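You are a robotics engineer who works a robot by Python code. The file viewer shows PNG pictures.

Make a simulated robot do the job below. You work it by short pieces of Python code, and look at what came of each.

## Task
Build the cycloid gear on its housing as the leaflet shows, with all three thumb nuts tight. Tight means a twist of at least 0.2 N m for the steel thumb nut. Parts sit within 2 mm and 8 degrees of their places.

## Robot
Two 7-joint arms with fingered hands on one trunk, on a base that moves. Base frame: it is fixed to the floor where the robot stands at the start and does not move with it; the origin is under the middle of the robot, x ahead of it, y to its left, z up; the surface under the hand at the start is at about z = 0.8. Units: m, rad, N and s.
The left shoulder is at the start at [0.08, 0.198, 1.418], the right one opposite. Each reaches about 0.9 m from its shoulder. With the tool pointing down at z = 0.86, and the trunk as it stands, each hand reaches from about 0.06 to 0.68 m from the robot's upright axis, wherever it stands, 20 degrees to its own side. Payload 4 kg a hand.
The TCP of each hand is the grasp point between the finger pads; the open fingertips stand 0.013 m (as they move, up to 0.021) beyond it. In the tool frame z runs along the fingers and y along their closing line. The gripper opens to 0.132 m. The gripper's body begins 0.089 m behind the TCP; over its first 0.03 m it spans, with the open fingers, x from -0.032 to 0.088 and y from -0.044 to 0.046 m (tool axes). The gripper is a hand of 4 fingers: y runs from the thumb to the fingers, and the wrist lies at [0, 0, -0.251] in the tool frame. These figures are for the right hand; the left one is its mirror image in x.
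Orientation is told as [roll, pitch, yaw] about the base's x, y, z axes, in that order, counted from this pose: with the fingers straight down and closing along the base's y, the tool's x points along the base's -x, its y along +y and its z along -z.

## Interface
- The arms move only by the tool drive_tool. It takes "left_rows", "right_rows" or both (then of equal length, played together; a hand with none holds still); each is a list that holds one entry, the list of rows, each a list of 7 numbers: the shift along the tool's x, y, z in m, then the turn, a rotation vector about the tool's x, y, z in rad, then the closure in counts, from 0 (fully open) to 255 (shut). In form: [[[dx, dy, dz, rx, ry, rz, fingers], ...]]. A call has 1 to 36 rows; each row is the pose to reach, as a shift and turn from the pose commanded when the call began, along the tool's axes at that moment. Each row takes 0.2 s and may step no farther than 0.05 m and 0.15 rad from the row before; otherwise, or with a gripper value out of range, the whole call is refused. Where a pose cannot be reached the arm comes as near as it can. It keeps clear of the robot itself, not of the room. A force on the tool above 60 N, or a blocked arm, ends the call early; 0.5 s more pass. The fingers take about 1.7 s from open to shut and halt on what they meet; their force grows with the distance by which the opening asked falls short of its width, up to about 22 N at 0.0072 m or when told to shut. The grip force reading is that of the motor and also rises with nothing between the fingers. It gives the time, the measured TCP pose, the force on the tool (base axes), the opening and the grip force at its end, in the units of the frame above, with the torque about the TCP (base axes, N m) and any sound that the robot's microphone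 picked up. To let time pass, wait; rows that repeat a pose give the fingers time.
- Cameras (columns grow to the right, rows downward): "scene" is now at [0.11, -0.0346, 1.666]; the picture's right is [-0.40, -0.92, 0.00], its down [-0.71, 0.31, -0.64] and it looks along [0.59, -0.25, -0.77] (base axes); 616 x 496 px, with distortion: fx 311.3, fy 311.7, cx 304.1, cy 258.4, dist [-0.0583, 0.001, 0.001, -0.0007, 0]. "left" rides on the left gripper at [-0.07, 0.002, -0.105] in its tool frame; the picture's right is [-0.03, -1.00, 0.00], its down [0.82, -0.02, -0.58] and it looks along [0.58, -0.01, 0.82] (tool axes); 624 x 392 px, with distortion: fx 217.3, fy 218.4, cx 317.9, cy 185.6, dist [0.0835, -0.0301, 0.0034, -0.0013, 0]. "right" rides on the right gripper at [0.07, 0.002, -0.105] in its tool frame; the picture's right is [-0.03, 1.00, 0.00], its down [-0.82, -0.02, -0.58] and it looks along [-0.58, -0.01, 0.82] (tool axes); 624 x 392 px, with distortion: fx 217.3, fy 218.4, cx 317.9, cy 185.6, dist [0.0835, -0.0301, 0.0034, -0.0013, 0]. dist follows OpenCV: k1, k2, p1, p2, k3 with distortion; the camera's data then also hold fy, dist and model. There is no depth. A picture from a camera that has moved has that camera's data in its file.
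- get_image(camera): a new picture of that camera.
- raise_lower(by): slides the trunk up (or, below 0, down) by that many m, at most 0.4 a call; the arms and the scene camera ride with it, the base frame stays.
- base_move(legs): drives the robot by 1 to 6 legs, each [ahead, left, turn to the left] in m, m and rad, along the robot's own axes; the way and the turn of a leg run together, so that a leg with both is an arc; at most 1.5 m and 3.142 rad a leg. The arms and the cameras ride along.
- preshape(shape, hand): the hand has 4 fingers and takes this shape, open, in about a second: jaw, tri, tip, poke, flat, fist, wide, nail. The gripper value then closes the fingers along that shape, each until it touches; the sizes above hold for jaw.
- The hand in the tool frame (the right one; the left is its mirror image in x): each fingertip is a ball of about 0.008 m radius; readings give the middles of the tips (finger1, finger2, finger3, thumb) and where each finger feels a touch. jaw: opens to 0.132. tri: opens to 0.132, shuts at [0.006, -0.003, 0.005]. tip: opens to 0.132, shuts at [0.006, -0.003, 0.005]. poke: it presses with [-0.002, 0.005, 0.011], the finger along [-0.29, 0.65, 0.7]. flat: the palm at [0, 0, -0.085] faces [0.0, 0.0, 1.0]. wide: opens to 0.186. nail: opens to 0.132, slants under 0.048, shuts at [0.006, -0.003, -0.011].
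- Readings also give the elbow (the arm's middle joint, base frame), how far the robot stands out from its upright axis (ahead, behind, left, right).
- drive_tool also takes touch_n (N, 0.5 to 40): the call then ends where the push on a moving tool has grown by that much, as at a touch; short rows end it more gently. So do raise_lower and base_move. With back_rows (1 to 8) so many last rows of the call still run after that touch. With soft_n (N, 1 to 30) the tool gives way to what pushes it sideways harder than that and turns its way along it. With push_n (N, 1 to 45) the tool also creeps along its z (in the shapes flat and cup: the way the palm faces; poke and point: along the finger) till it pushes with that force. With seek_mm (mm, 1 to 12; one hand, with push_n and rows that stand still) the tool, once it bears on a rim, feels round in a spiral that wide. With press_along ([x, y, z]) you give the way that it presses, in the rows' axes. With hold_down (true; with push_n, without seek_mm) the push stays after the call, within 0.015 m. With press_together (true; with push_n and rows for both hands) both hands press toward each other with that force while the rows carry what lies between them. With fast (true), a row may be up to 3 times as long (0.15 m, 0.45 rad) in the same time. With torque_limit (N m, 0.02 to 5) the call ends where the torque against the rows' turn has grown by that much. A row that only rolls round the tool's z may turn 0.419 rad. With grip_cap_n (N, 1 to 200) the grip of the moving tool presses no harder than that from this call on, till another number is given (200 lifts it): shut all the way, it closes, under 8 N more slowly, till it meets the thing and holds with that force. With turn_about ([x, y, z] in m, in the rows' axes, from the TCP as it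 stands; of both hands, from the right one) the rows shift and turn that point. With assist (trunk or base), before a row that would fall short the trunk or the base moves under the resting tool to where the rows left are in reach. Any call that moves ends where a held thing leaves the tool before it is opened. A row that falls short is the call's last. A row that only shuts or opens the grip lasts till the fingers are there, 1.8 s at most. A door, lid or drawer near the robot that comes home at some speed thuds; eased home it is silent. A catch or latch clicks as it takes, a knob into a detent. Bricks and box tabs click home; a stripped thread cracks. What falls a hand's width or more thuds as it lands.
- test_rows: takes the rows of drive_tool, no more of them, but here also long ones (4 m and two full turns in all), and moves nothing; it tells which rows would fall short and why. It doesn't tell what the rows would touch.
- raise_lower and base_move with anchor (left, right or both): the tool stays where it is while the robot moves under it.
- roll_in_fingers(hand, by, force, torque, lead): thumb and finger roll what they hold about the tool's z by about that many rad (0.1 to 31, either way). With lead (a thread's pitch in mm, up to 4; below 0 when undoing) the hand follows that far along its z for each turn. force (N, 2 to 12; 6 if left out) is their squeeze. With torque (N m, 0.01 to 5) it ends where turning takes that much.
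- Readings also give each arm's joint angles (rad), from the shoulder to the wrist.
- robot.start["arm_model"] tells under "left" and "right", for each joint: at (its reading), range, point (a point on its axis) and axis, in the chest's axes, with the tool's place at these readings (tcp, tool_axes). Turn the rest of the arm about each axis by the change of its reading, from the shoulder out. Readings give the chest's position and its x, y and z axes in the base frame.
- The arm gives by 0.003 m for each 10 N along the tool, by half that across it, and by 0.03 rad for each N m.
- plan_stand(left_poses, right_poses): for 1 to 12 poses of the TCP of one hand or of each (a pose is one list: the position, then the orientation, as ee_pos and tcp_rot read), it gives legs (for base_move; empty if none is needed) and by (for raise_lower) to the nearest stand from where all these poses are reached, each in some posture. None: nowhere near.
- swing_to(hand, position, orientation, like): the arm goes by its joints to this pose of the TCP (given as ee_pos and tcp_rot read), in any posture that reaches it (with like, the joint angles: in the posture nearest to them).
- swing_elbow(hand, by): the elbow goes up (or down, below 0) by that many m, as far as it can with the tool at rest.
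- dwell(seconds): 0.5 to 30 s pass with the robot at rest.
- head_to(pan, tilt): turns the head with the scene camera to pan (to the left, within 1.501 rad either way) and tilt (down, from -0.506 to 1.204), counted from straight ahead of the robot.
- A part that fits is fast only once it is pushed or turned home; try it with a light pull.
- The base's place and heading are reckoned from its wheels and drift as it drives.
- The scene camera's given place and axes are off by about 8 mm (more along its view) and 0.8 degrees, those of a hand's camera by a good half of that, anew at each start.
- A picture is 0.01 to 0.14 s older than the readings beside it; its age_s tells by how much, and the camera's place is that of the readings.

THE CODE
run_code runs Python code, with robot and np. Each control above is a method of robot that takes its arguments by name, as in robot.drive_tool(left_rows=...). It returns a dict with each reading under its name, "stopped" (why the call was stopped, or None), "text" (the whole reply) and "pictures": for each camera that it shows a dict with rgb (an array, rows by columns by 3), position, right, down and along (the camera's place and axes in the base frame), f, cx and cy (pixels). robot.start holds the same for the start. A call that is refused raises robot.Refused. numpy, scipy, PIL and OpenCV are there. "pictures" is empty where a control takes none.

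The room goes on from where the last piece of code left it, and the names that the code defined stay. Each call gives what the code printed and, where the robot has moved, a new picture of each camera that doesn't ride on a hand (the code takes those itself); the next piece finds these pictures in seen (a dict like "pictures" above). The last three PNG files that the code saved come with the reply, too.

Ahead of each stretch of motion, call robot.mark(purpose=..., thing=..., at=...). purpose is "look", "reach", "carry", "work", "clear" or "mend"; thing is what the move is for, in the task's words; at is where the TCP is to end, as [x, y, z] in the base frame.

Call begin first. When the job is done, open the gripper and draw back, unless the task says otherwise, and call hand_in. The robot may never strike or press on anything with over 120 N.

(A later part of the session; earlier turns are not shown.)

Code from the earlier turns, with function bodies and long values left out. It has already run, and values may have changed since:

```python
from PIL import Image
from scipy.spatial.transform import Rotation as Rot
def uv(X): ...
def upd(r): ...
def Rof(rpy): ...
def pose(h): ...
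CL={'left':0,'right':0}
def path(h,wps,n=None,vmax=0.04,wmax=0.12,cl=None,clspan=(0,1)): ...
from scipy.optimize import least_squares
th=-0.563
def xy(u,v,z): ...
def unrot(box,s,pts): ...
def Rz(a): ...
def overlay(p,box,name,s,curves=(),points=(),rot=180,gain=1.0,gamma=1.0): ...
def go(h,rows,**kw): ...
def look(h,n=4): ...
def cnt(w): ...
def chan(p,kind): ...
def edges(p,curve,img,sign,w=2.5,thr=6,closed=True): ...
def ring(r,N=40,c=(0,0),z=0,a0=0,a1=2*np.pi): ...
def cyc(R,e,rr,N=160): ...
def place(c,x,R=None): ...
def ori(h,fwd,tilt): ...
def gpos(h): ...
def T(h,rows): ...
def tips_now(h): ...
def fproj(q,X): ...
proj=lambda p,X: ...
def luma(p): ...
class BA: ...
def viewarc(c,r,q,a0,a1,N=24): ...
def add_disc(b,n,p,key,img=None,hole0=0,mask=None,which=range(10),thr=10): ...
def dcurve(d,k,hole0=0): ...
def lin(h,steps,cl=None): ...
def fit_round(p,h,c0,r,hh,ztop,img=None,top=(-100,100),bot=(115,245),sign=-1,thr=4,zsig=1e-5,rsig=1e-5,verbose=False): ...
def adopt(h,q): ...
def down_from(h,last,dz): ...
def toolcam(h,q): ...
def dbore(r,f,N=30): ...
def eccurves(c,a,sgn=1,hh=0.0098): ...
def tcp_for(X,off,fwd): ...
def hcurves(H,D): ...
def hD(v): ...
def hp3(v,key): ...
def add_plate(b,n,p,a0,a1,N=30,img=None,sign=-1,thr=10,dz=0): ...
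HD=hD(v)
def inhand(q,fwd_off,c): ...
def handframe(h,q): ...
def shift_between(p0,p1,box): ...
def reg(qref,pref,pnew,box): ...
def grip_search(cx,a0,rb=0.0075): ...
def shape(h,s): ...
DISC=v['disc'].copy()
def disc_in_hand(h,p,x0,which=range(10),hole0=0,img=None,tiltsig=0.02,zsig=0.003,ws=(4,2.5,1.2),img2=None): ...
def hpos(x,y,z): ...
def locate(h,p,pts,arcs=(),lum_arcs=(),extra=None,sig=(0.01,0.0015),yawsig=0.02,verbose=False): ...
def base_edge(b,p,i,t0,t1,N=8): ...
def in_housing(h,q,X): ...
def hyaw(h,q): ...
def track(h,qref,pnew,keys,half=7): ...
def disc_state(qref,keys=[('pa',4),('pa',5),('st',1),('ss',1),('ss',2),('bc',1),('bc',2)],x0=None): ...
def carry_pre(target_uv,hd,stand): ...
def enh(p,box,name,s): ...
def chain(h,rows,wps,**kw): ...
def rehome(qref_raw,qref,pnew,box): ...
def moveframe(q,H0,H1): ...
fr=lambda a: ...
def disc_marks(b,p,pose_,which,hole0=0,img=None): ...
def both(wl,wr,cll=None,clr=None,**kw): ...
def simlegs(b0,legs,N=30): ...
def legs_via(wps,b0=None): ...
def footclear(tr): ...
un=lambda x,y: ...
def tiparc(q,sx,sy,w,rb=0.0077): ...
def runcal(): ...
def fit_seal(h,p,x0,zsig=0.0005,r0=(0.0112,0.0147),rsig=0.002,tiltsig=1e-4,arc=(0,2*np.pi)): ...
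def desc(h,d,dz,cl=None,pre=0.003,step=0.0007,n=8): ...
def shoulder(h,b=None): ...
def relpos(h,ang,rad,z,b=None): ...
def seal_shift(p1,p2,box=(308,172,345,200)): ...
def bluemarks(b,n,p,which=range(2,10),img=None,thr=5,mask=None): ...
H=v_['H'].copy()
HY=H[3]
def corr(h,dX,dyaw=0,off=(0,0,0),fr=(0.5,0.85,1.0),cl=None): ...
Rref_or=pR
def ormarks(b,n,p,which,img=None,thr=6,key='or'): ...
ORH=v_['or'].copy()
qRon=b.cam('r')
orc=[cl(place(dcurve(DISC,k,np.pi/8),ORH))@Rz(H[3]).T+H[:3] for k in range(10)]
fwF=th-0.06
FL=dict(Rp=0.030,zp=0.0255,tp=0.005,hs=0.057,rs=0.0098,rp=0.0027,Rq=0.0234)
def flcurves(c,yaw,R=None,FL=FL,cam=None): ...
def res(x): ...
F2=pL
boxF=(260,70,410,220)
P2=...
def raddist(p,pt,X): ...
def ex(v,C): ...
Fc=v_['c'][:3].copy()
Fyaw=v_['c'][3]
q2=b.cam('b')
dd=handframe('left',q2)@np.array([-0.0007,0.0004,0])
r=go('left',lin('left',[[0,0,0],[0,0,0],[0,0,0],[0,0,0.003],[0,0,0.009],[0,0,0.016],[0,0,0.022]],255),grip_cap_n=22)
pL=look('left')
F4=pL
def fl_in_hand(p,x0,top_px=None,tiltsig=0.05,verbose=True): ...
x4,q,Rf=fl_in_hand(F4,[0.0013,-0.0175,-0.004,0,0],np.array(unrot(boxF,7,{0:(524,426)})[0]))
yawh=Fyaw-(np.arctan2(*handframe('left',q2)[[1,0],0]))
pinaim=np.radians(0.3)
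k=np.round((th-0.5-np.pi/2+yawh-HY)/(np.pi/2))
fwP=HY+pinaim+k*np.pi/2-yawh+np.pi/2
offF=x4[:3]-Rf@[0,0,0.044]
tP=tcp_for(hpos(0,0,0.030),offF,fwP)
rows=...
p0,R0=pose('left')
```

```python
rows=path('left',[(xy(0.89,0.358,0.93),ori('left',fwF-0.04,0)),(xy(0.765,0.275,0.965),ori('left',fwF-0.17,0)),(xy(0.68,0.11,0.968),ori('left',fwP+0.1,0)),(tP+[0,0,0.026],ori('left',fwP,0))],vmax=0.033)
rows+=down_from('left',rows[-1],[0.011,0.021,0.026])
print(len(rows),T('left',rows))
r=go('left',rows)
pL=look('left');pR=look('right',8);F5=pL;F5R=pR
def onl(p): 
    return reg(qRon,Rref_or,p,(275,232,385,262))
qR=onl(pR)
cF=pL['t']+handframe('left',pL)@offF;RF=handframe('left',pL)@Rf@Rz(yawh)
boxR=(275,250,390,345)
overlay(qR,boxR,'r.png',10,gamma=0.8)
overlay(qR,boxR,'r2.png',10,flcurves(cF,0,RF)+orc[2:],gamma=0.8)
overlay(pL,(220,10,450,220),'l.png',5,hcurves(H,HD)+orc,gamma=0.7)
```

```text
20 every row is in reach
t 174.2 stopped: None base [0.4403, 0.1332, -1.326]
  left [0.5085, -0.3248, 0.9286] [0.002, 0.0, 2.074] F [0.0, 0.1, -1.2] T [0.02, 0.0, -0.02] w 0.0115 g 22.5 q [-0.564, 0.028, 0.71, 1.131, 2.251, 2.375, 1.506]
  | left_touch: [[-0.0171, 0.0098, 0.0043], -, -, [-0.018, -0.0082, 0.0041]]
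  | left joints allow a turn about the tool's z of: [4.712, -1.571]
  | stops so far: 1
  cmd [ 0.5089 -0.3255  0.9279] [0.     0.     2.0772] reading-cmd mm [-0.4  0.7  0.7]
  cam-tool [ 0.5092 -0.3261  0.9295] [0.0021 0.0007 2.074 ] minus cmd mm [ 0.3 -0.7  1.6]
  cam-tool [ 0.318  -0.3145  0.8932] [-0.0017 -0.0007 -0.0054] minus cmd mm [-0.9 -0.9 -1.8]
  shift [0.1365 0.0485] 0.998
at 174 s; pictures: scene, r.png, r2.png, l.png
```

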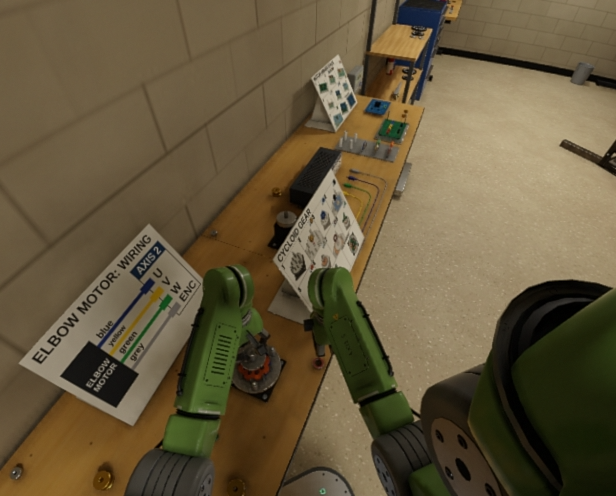

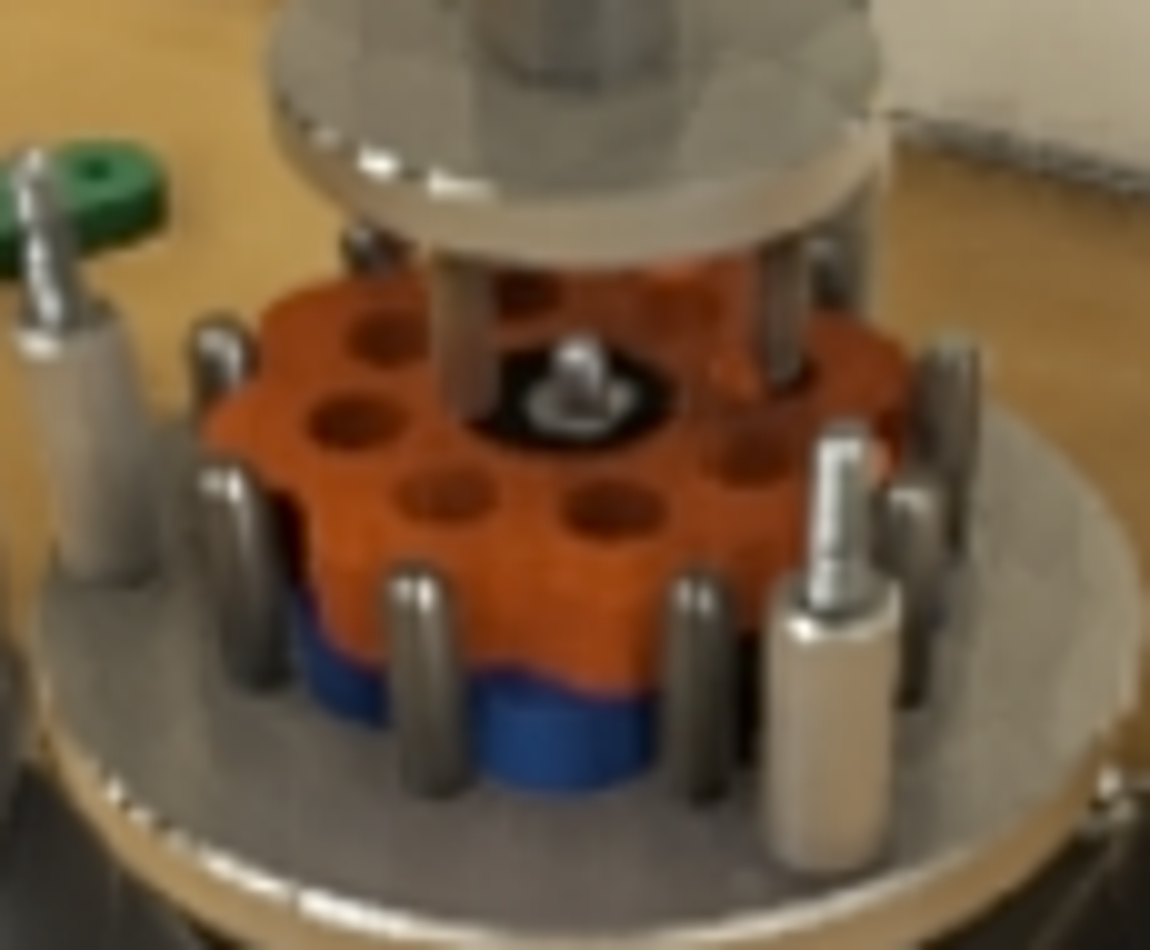

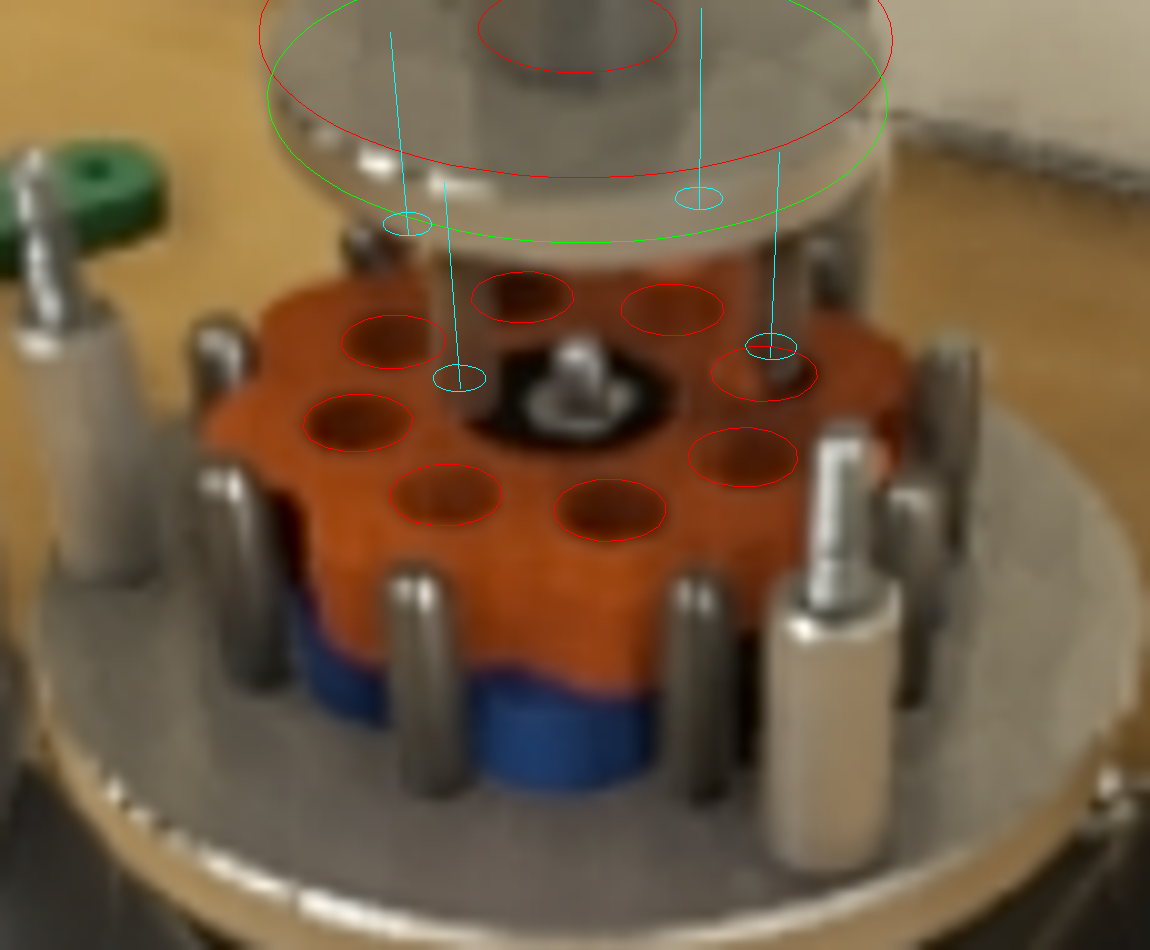

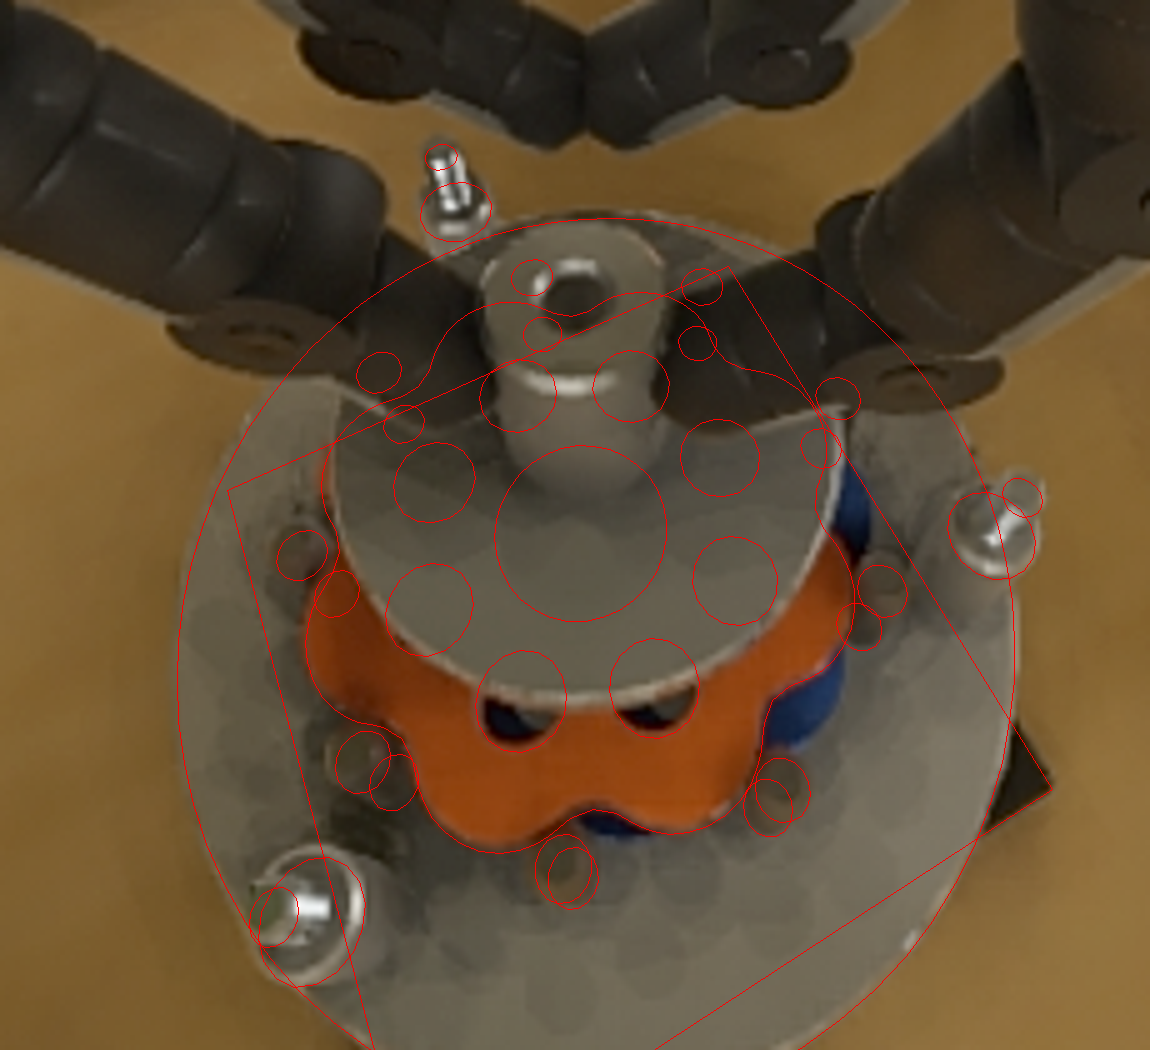

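```python
def flX(v,X):
    f=v['fl'];R=Rot.from_rotvec([f[4],f[5],0]).as_matrix()@Rz(f[3]);return (np.array(X,float)@R.T+f[:3])@Rz(H[3]).T+H[:3]
def fit_flange(pL,qR,ptsL,top_px,pinpts,f0,tips=None):
    b=BA();b.var('H',H,1e-6);b.pic('l','left',pL,(0.003,0.003));b.var('fl',f0,[.004,.004,.004,.1,.02,.02]);b.var('dim',[FL['Rp'],FL['zp'],FL['tp'],FL['hs']],[.0003,.0007,.0007,.0007])
    for k,u in ptsL.items(): b.point('l',lambda v,q,k=k:hp3(v,k),u,0.5)
    b.point('l',lambda v,q:flX(v,[0,0,v['dim'][3]]),top_px,0.3)
    def side(v,C):
        o=[]
        for k,z0,u in pinpts:
            a=k*np.pi/2;A_=proj(qR,flX(v,[[0.0234*np.cos(a),0.0234*np.sin(a),z] for z in (0.002,0.018)]));d_=A_[1]-A_[0];d_/=np.linalg.norm(d_);e=np.array(u)-A_[0];o.append((e[0]*d_[1]-e[1]*d_[0])/0.25)
        for kind,u in tips or []:
            if kind in (0,1,2,3):
                a=kind*np.pi/2;q_=proj(qR,flX(v,ring(0.0017,30,(0.0234*np.cos(a),0.0234*np.sin(a)))));o.append((q_[:,1].min()-u[1])/0.5)
            else:
                z=v['dim'][1]-(v['dim'][2]-0.0004 if kind=='b' else 0.0005);o.append(raddist(qR,u,flX(v,ring(v['dim'][0],1440,z=z)))/0.35)
        return np.array(o)
    b.X.append(side);b.solve(verbose=False)
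    fa=hyaw('left',pL)
    def arc(v,a0,a1,z,N): return (ring(v['dim'][0],N,z=0,a0=fa+np.radians(a0)-v['fl'][3],a1=fa+np.radians(a1)-v['fl'][3])+[0,0,z])
    b.edge('l',lambda v,q:flX(v,arc(v,215,325,v['dim'][1]-v['dim'][2]+0.0008,30)),chan(pL,'B'),1,thr=8,closed=False,sig=0.5)
    def orarc(v,q):
        c=place(cyc(*DISC[:3],240),ORH);a=(np.arctan2(c[:,1],c[:,0])-fa)%(2*np.pi);i=np.argsort(a);i=i[(a[i]>np.radians(205))&(a[i]<np.radians(335))];return c[i]@Rz(H[3]).T+H[:3]
    b.edge('l',orarc,chan(pL,'R'),1,thr=12,closed=False,sig=0.5)
    v=b.solve((2,1.2),verbose=False);f=v['fl']
    print('flange tips centre mm',(f[:3]*1000).round(2),'yaw,tilts deg',np.degrees(f[3:]).round(2),'sd',(b.sd['fl'][:3]*1000).round(2),np.degrees(b.sd['fl'][3:]).round(2),'dim',(v['dim']*1000).round(1),'dl',(v['dl']*1000).round(1));print(np.round(side(v,None),1),np.round(np.concatenate(b.pres),1))
    return v,b.cam('l')
bL=(220,10,450,220)
ptsL=unrot(bL,5,{('st',0):(440,151),('ss',0):(455,211),('ss',2):(996,533),('st',2):(1024,494),('ss',1):(311,913),('st',1):(271,913),('bc',3):(1052,790)})
U=lambda x,y:np.array(unrot(boxR,10,{0:(x,y)})[0])
v_,qL=fit_flange(pL,qR,ptsL,unrot(bL,5,{0:(574,297)})[0],[(3,0,U(464,290)),(3,0,U(469,370)),(0,0,U(782,280)),(0,0,U(781,350))],[0,0,0.03,0,0,0],[(3,U(470,418)),(0,U(783,385)),('b',U(590,263)),('b',U(400,228)),('b',U(790,218)),('t',U(266,55)),('t',U(886,60))])
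f=v_['fl'];RFw=Rz(H[3])@Rot.from_rotvec([f[4],f[5],0]).as_matrix()@Rz(f[3]);cFw=hpos(*f[:3])
overlay(qR,boxR,'r2.png',10,flcurves(cFw,0,RFw)+orc[2:],gamma=0.8)
overlay(qL,bL,'l.png',5,flcurves(cFw,0,RFw)+orc,gamma=0.7)
```

```text
flange tips centre mm [ 0.44  0.93 29.63] yaw,tilts deg [ 2.77 -0.34  0.75] sd [0.23 0.33 0.34] [0.7  0.58 0.36] dim [30.9 23.7  5.2 54.6] dl [-0.2  0.4 -0.8 -1.3 -0.1  3.6]
[-0.1  0.1 -0.5 -1.3 -0.2  1.  -1.   0.5  1.8 -0.5  1.1] [-0.6 -0.2 -0.5  1.7  1.7  0.6  0.4  0.1  0.7 -0.6  0.1  1.1 -0.2  0.5  0.2 -0.5]
at 174 s; pictures: r2.png, l.png
```

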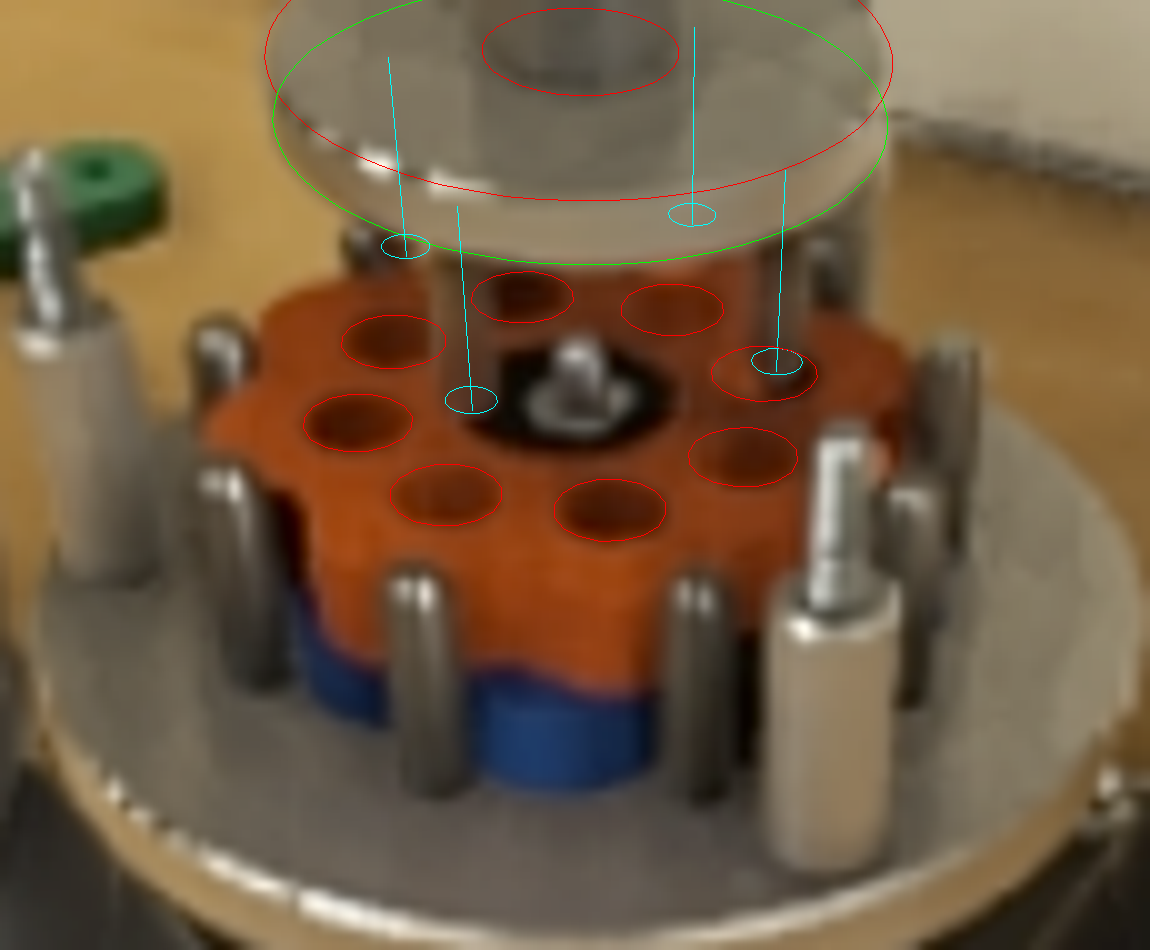

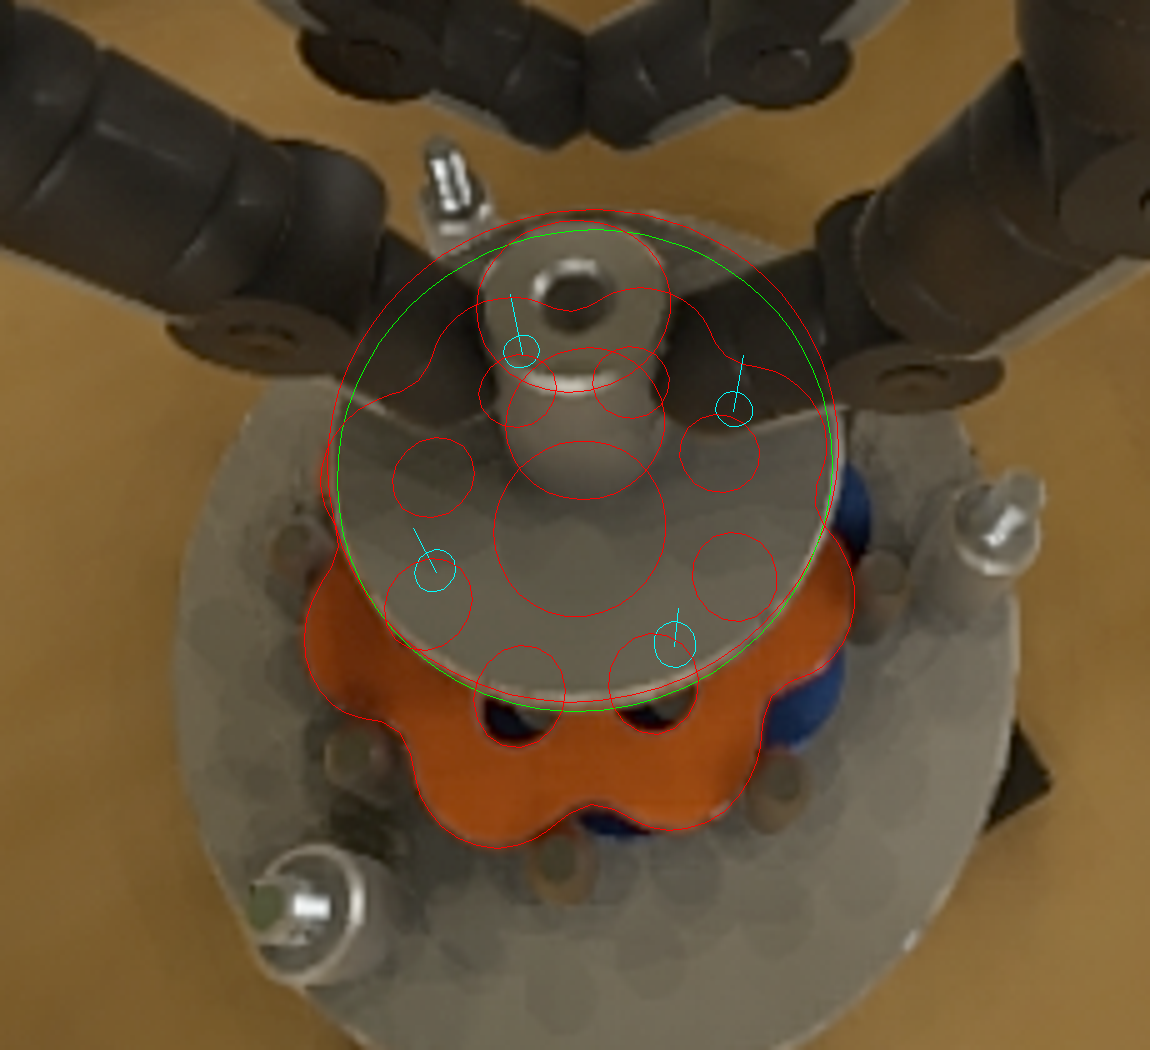

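```python
offF=handframe('left',qL).T@(cFw-qL['t']);print(offF)
r=go('left',corr('left',np.array([0.0000,-0.0003,0.0222])-f[:3],np.radians(0.4)-f[3],offF,[(0.6,0.25),(1,0.6),(1,0.9),(1,1)]))
pL=look('left');pR=look('right',8);F6=pL;F6R=pR;qR=onl(pR)
overlay(qR,boxR,'r.png',10,gamma=0.8)
f1=np.r_[0,-0.0003,0.0222,np.radians(0.4),f[4:]]
RFw=Rz(H[3])@Rot.from_rotvec([f1[4],f1[5],0]).as_matrix()@Rz(f1[3])
overlay(qR,boxR,'r2.png',10,flcurves(hpos(*f1[:3]),0,RFw)+orc[2:],gamma=0.8)
overlay(pL,bL,'l.png',5,[],[hp3({'H':H},k) for k in ptsL],gamma=0.7)
```

```text
[ 0.0003 -0.0169 -0.049 ]
t 175.2 stopped: None base [0.4403, 0.1332, -1.326]
  left [0.5074, -0.325, 0.9207] [0.0, -0.001, 2.035] F [-0.1, 0.3, -1.0] T [0.01, 0.01, 0.03] w 0.0105 g 22.2 q [-0.567, 0.033, 0.693, 1.126, 2.269, 2.347, 1.489]
  | left_touch: [[-0.0173, 0.0102, 0.0039], -, -, [-0.0179, -0.0108, 0.0054]]
  | left joints allow a turn about the tool's z of: [4.712, -1.571]
  | stops so far: 1
  cmd [ 0.5075 -0.3247  0.9205] [0.     0.     2.0359] reading-cmd mm [-0.1 -0.3  0.2]
  cam-tool [ 0.5085 -0.3248  0.9214] [-0.0001  0.0011  2.0355] minus cmd mm [ 1.  -0.   0.9]
  cam-tool [ 0.318  -0.3145  0.8932] [-0.0018 -0.0007 -0.0053] minus cmd mm [-0.9 -0.9 -1.8]
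  shift [0.1737 0.0193] 0.996
at 175 s; pictures: scene, r.png, r2.png, l.png
```

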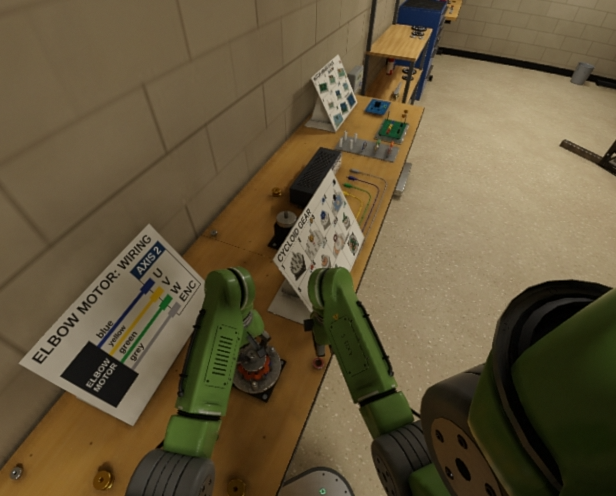

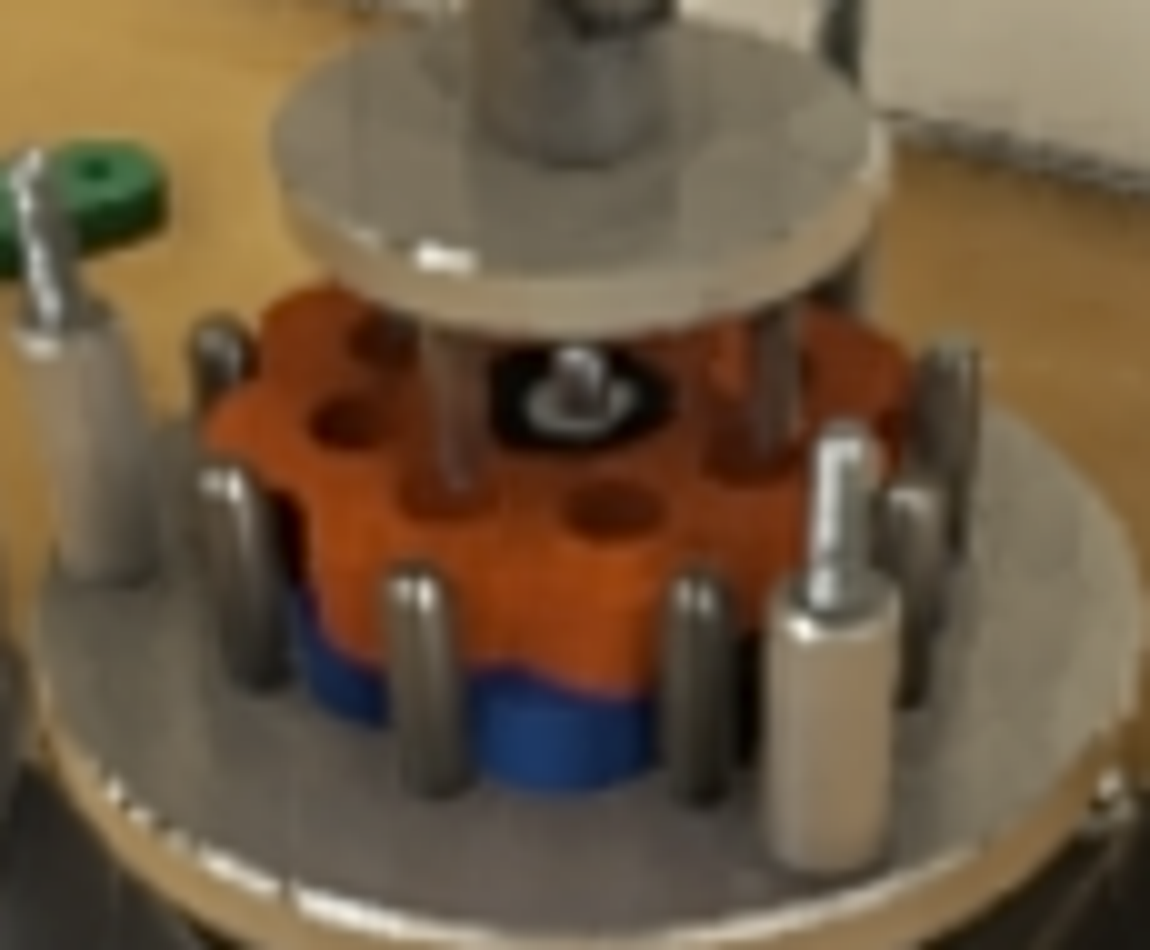

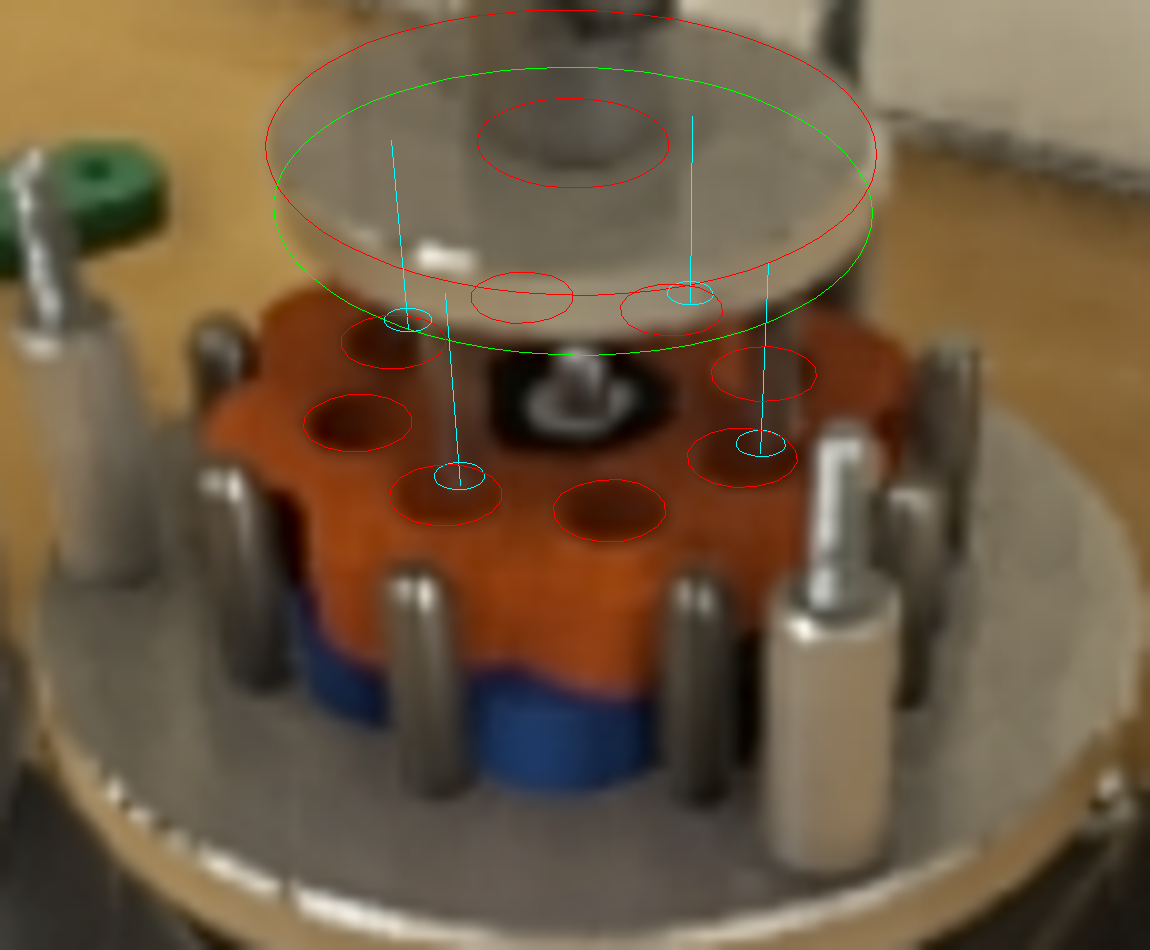

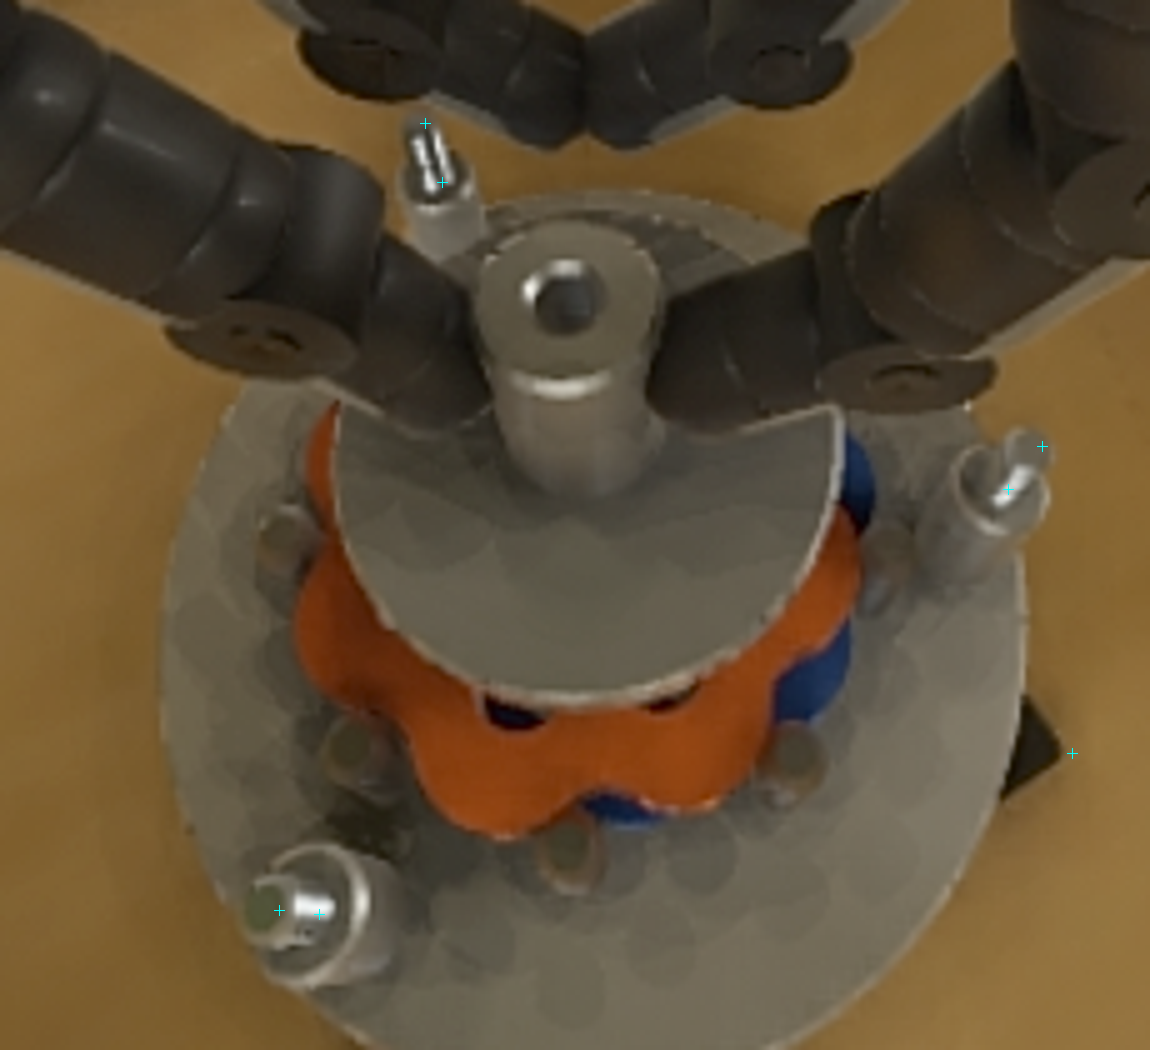

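```python
ptsL=unrot(bL,5,{('st',0):(420,122),('ss',0):(435,180),('ss',2):(999,488),('st',2):(1028,447),('ss',1):(311,914),('st',1):(266,907),('bc',3):(1060,753)})
v_,qL=fit_flange(pL,qR,ptsL,unrot(bL,5,{0:(565,298)})[0],[(3,0,U(451,365)),(3,0,U(459,450)),(0,0,U(778,330)),(0,0,U(775,420))],f1,[(3,U(460,493)),(0,U(770,456)),('b',U(585,336)),('b',U(400,310)),('b',U(790,293)),('t',U(271,150)),('t',U(888,150)),('t',U(350,66)),('t',U(780,62))])
f=v_['fl'];RFw=Rz(H[3])@Rot.from_rotvec([f[4],f[5],0]).as_matrix()@Rz(f[3]);cFw=hpos(*f[:3])
overlay(qR,boxR,'r2.png',10,flcurves(cFw,0,RFw)+orc[2:],gamma=0.8)
overlay(qL,bL,'l.png',5,flcurves(cFw,0,RFw)+orc,gamma=0.7)
print(r['left_fingertips'],r['left_touch'])
im=Image.new('RGB',(1500,900))
for i,p_ in enumerate((F5R,F6R)): im.paste(Image.fromarray(p_['rgb']).crop((285,280,385,392)).resize((750,840),Image.BICUBIC).rotate(180),(750*i,0))
im.save('r3.png')
```

```text
flange tips centre mm [ 1.24 -0.84 22.54] yaw,tilts deg [ 0.4  -1.62 -0.95] sd [0.2  0.26 0.34] [0.46 0.49 0.33] dim [31.2 23.6  4.9 54.2] dl [-1.1 -0.4  0.4  0.2  1.6  1. ]
[ 2.1  1.7 -2.6 -2.5  0.4 -0.1 -0.2 -0.1  0.9  0.4 -1.4 -0.9  1.5] [ 0.5 -0.7 -0.4 -1.   0.4 -0.5 -1.1  0.1  0.9  0.7 -0.8 -0.3 -1.2  0.1 -0.3 -0.1]
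[[-0.018, 0.0137, 0.0037], [0.018, 0.0039, 0.0041], [0.0181, -0.0062, 0.0041], [-0.0176, -0.0152, 0.0056]] [[-0.0173, 0.0102, 0.0039], None, None, [-0.0179, -0.0108, 0.0054]]
at 175 s; pictures: r2.png, l.png, r3.png
```

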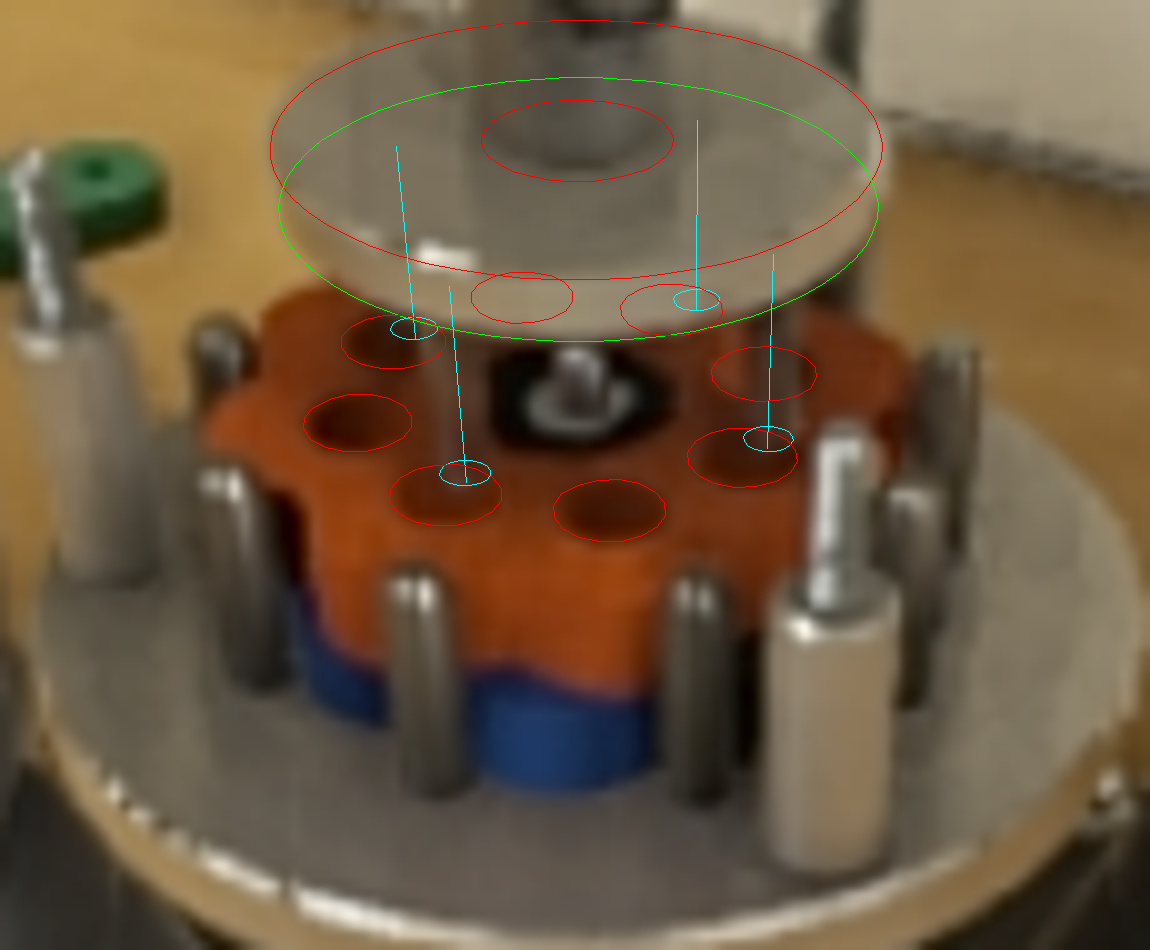

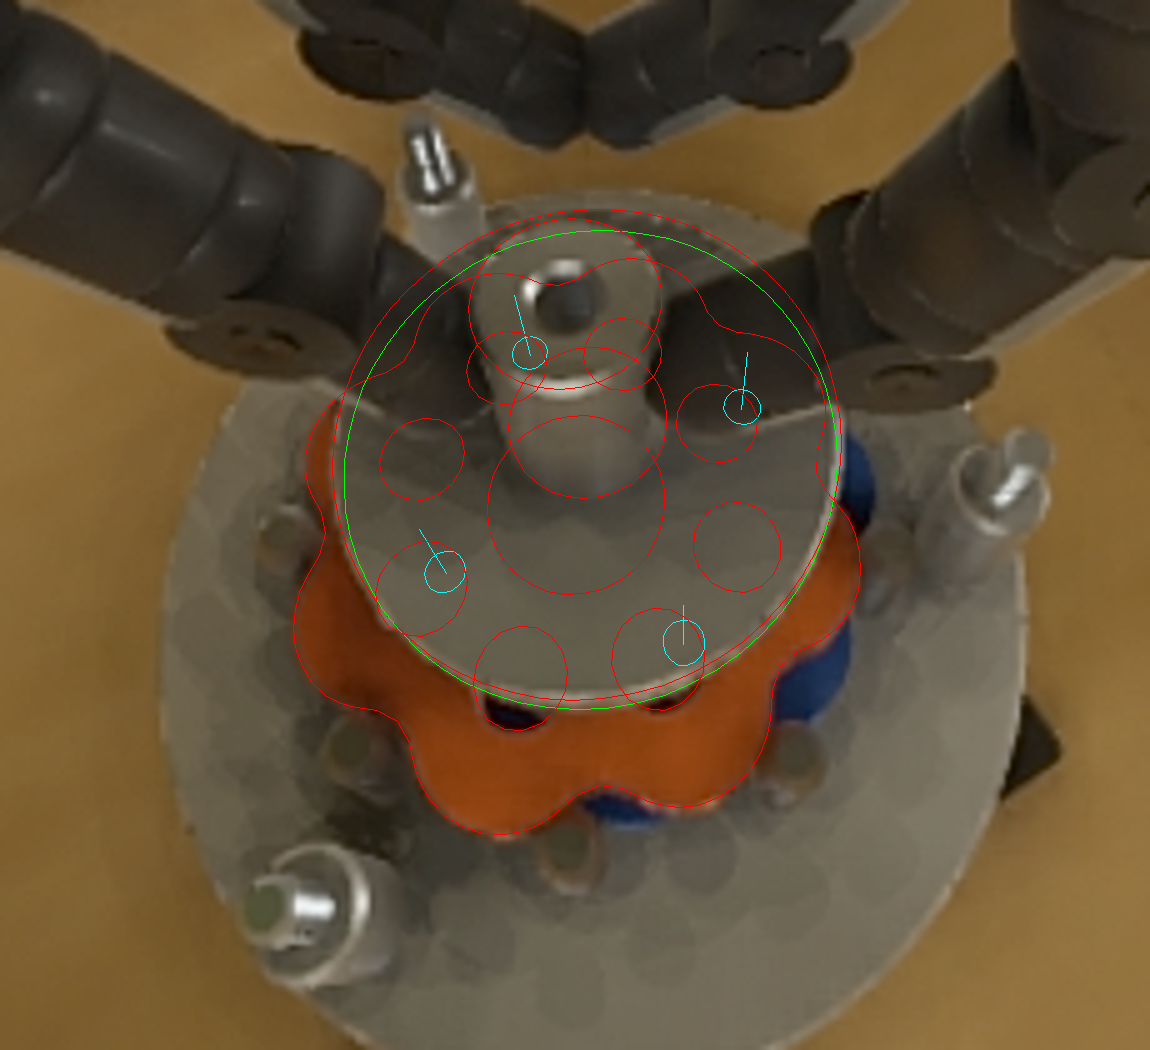

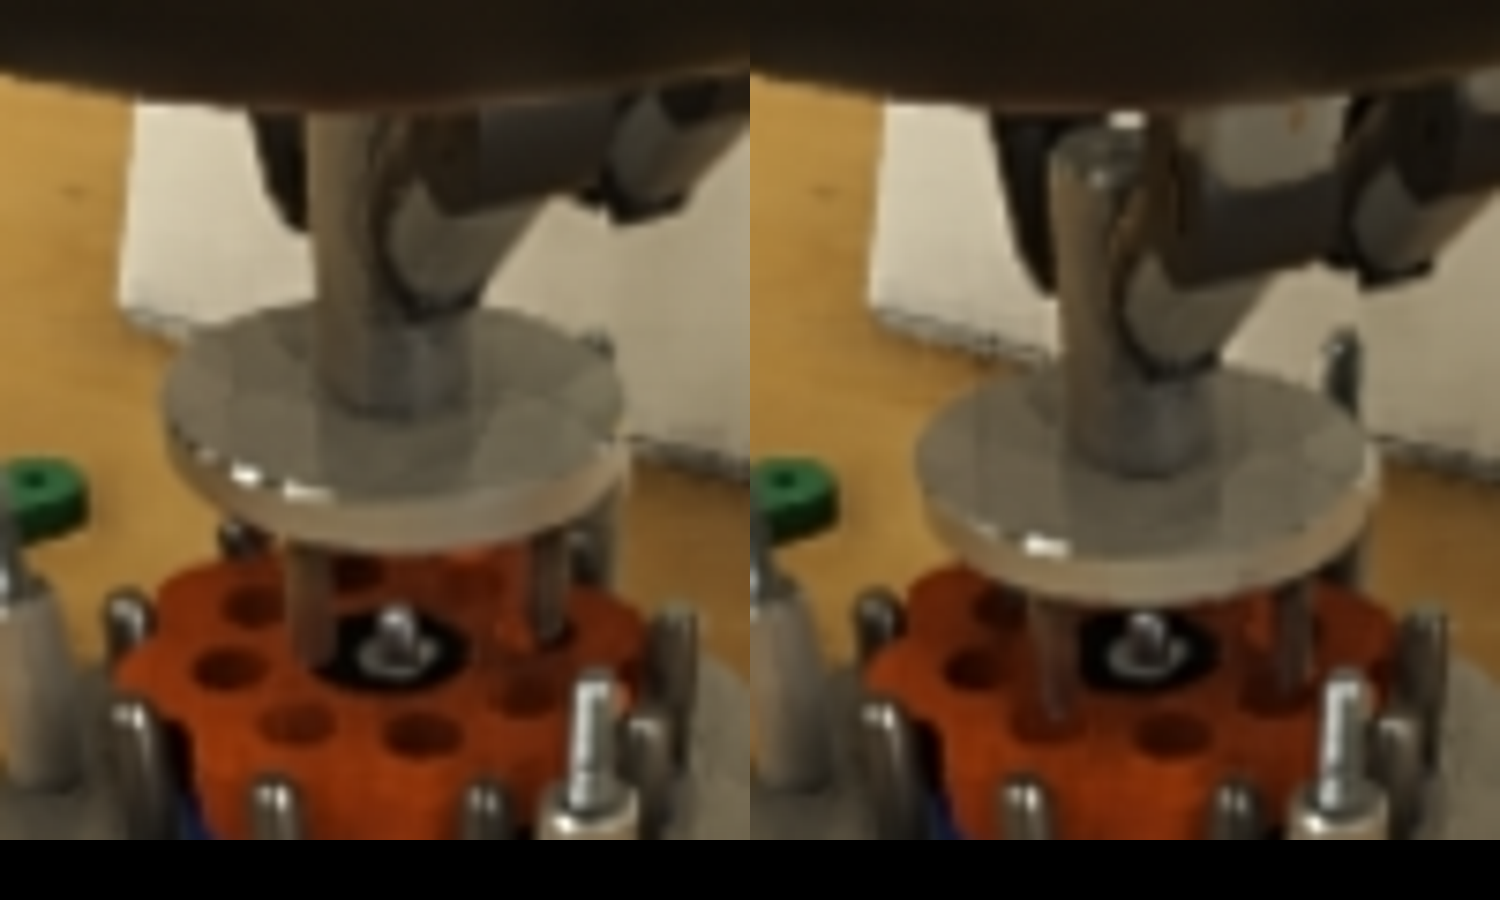

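```python
def corr6(h,dX,rv,off,fr,cl=None):
    """rows: shift dX and turn rv (housing axes) about the in-hand point off; fr: (share of the correction, descent in m)"""
    p0,R0=pose(h);o=R0@Rof(ori(h,np.pi/2,0)).T@np.array(off);rows=[];cl=CL[h] if cl is None else cl;A_=Rz(H[3])
    for fx,dz in fr:
        M=Rot.from_rotvec(A_@np.array(rv)*fx).as_matrix();t=A_@(np.array(dX)*fx)-[0,0,dz]+o-M@o
        rows.append([*map(float,R0.T@t),*map(float,Rot.from_matrix(R0.T@M@R0).as_rotvec()),float(cl)])
    return rows
offF=handframe('left',qL).T@(cFw-qL['t'])
rows=corr6('left',[-0.0011,0.0005,0],[-0.75*f[4],-0.75*f[5],0],offF,[(0.7,0),(1,0.0004)]+[(1,z) for z in np.arange(0.0015,0.0225,0.0013)])
print(len(rows))
r=go('left',rows,touch_n=3)
print(r['left_fingertips'])
pL=look('left');pR=look('right',8);F7=pL;F7R=pR;qR=onl(pR)
overlay(qR,boxR,'r.png',10,gamma=0.8)
overlay(pL,bL,'l.png',5,[],[hp3({'H':H},k) for k in ptsL],gamma=0.7)
```

```text
19
t 179.7 stopped: stopped in row 19 (left hand): the force on the tool changed by as much as was asked; the commanded pose now lies on the row's line, as far along as the tool got base [0.4402, 0.1333, -1.328]
  left [0.5045, -0.3221, 0.9024] [-0.016, 0.008, 2.036] F [-2.3, 4.8, 4.0] T [0.07, 0.06, -0.02] w 0.0094 g 21.7 q [-0.581, 0.052, 0.632, 1.121, 2.3, 2.276, 1.548]
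  | left_touch: [[-0.0142, 0.0075, 0.0104], -, -, [-0.0159, -0.0094, 0.0073]]
  | left joints allow a turn about the tool's z of: [4.712, -1.571]
  | stops so far: 1
  | stopped in row 19 (left hand): the force on the tool changed by as much as was asked; the commanded pose now lies on the row's line, as far along as the tool got
[[-0.0182, 0.0091, 0.0023], [0.0187, 0.0025, 0.0032], [0.0185, -0.0048, 0.004], [-0.019, -0.0098, 0.0018]]
  cam-tool [ 0.5056 -0.3225  0.903 ] [-0.0155  0.0094  2.0361] minus cmd mm [ 1.1 -0.4  0.6]
  cam-tool [ 0.3161 -0.3135  0.8946] [-0.002   0.     -0.0057] minus cmd mm [-2.8  0.1 -0.4]
  shift [-0.8424  0.2069] 0.992
at 180 s; pictures: scene, r.png, l.png
```

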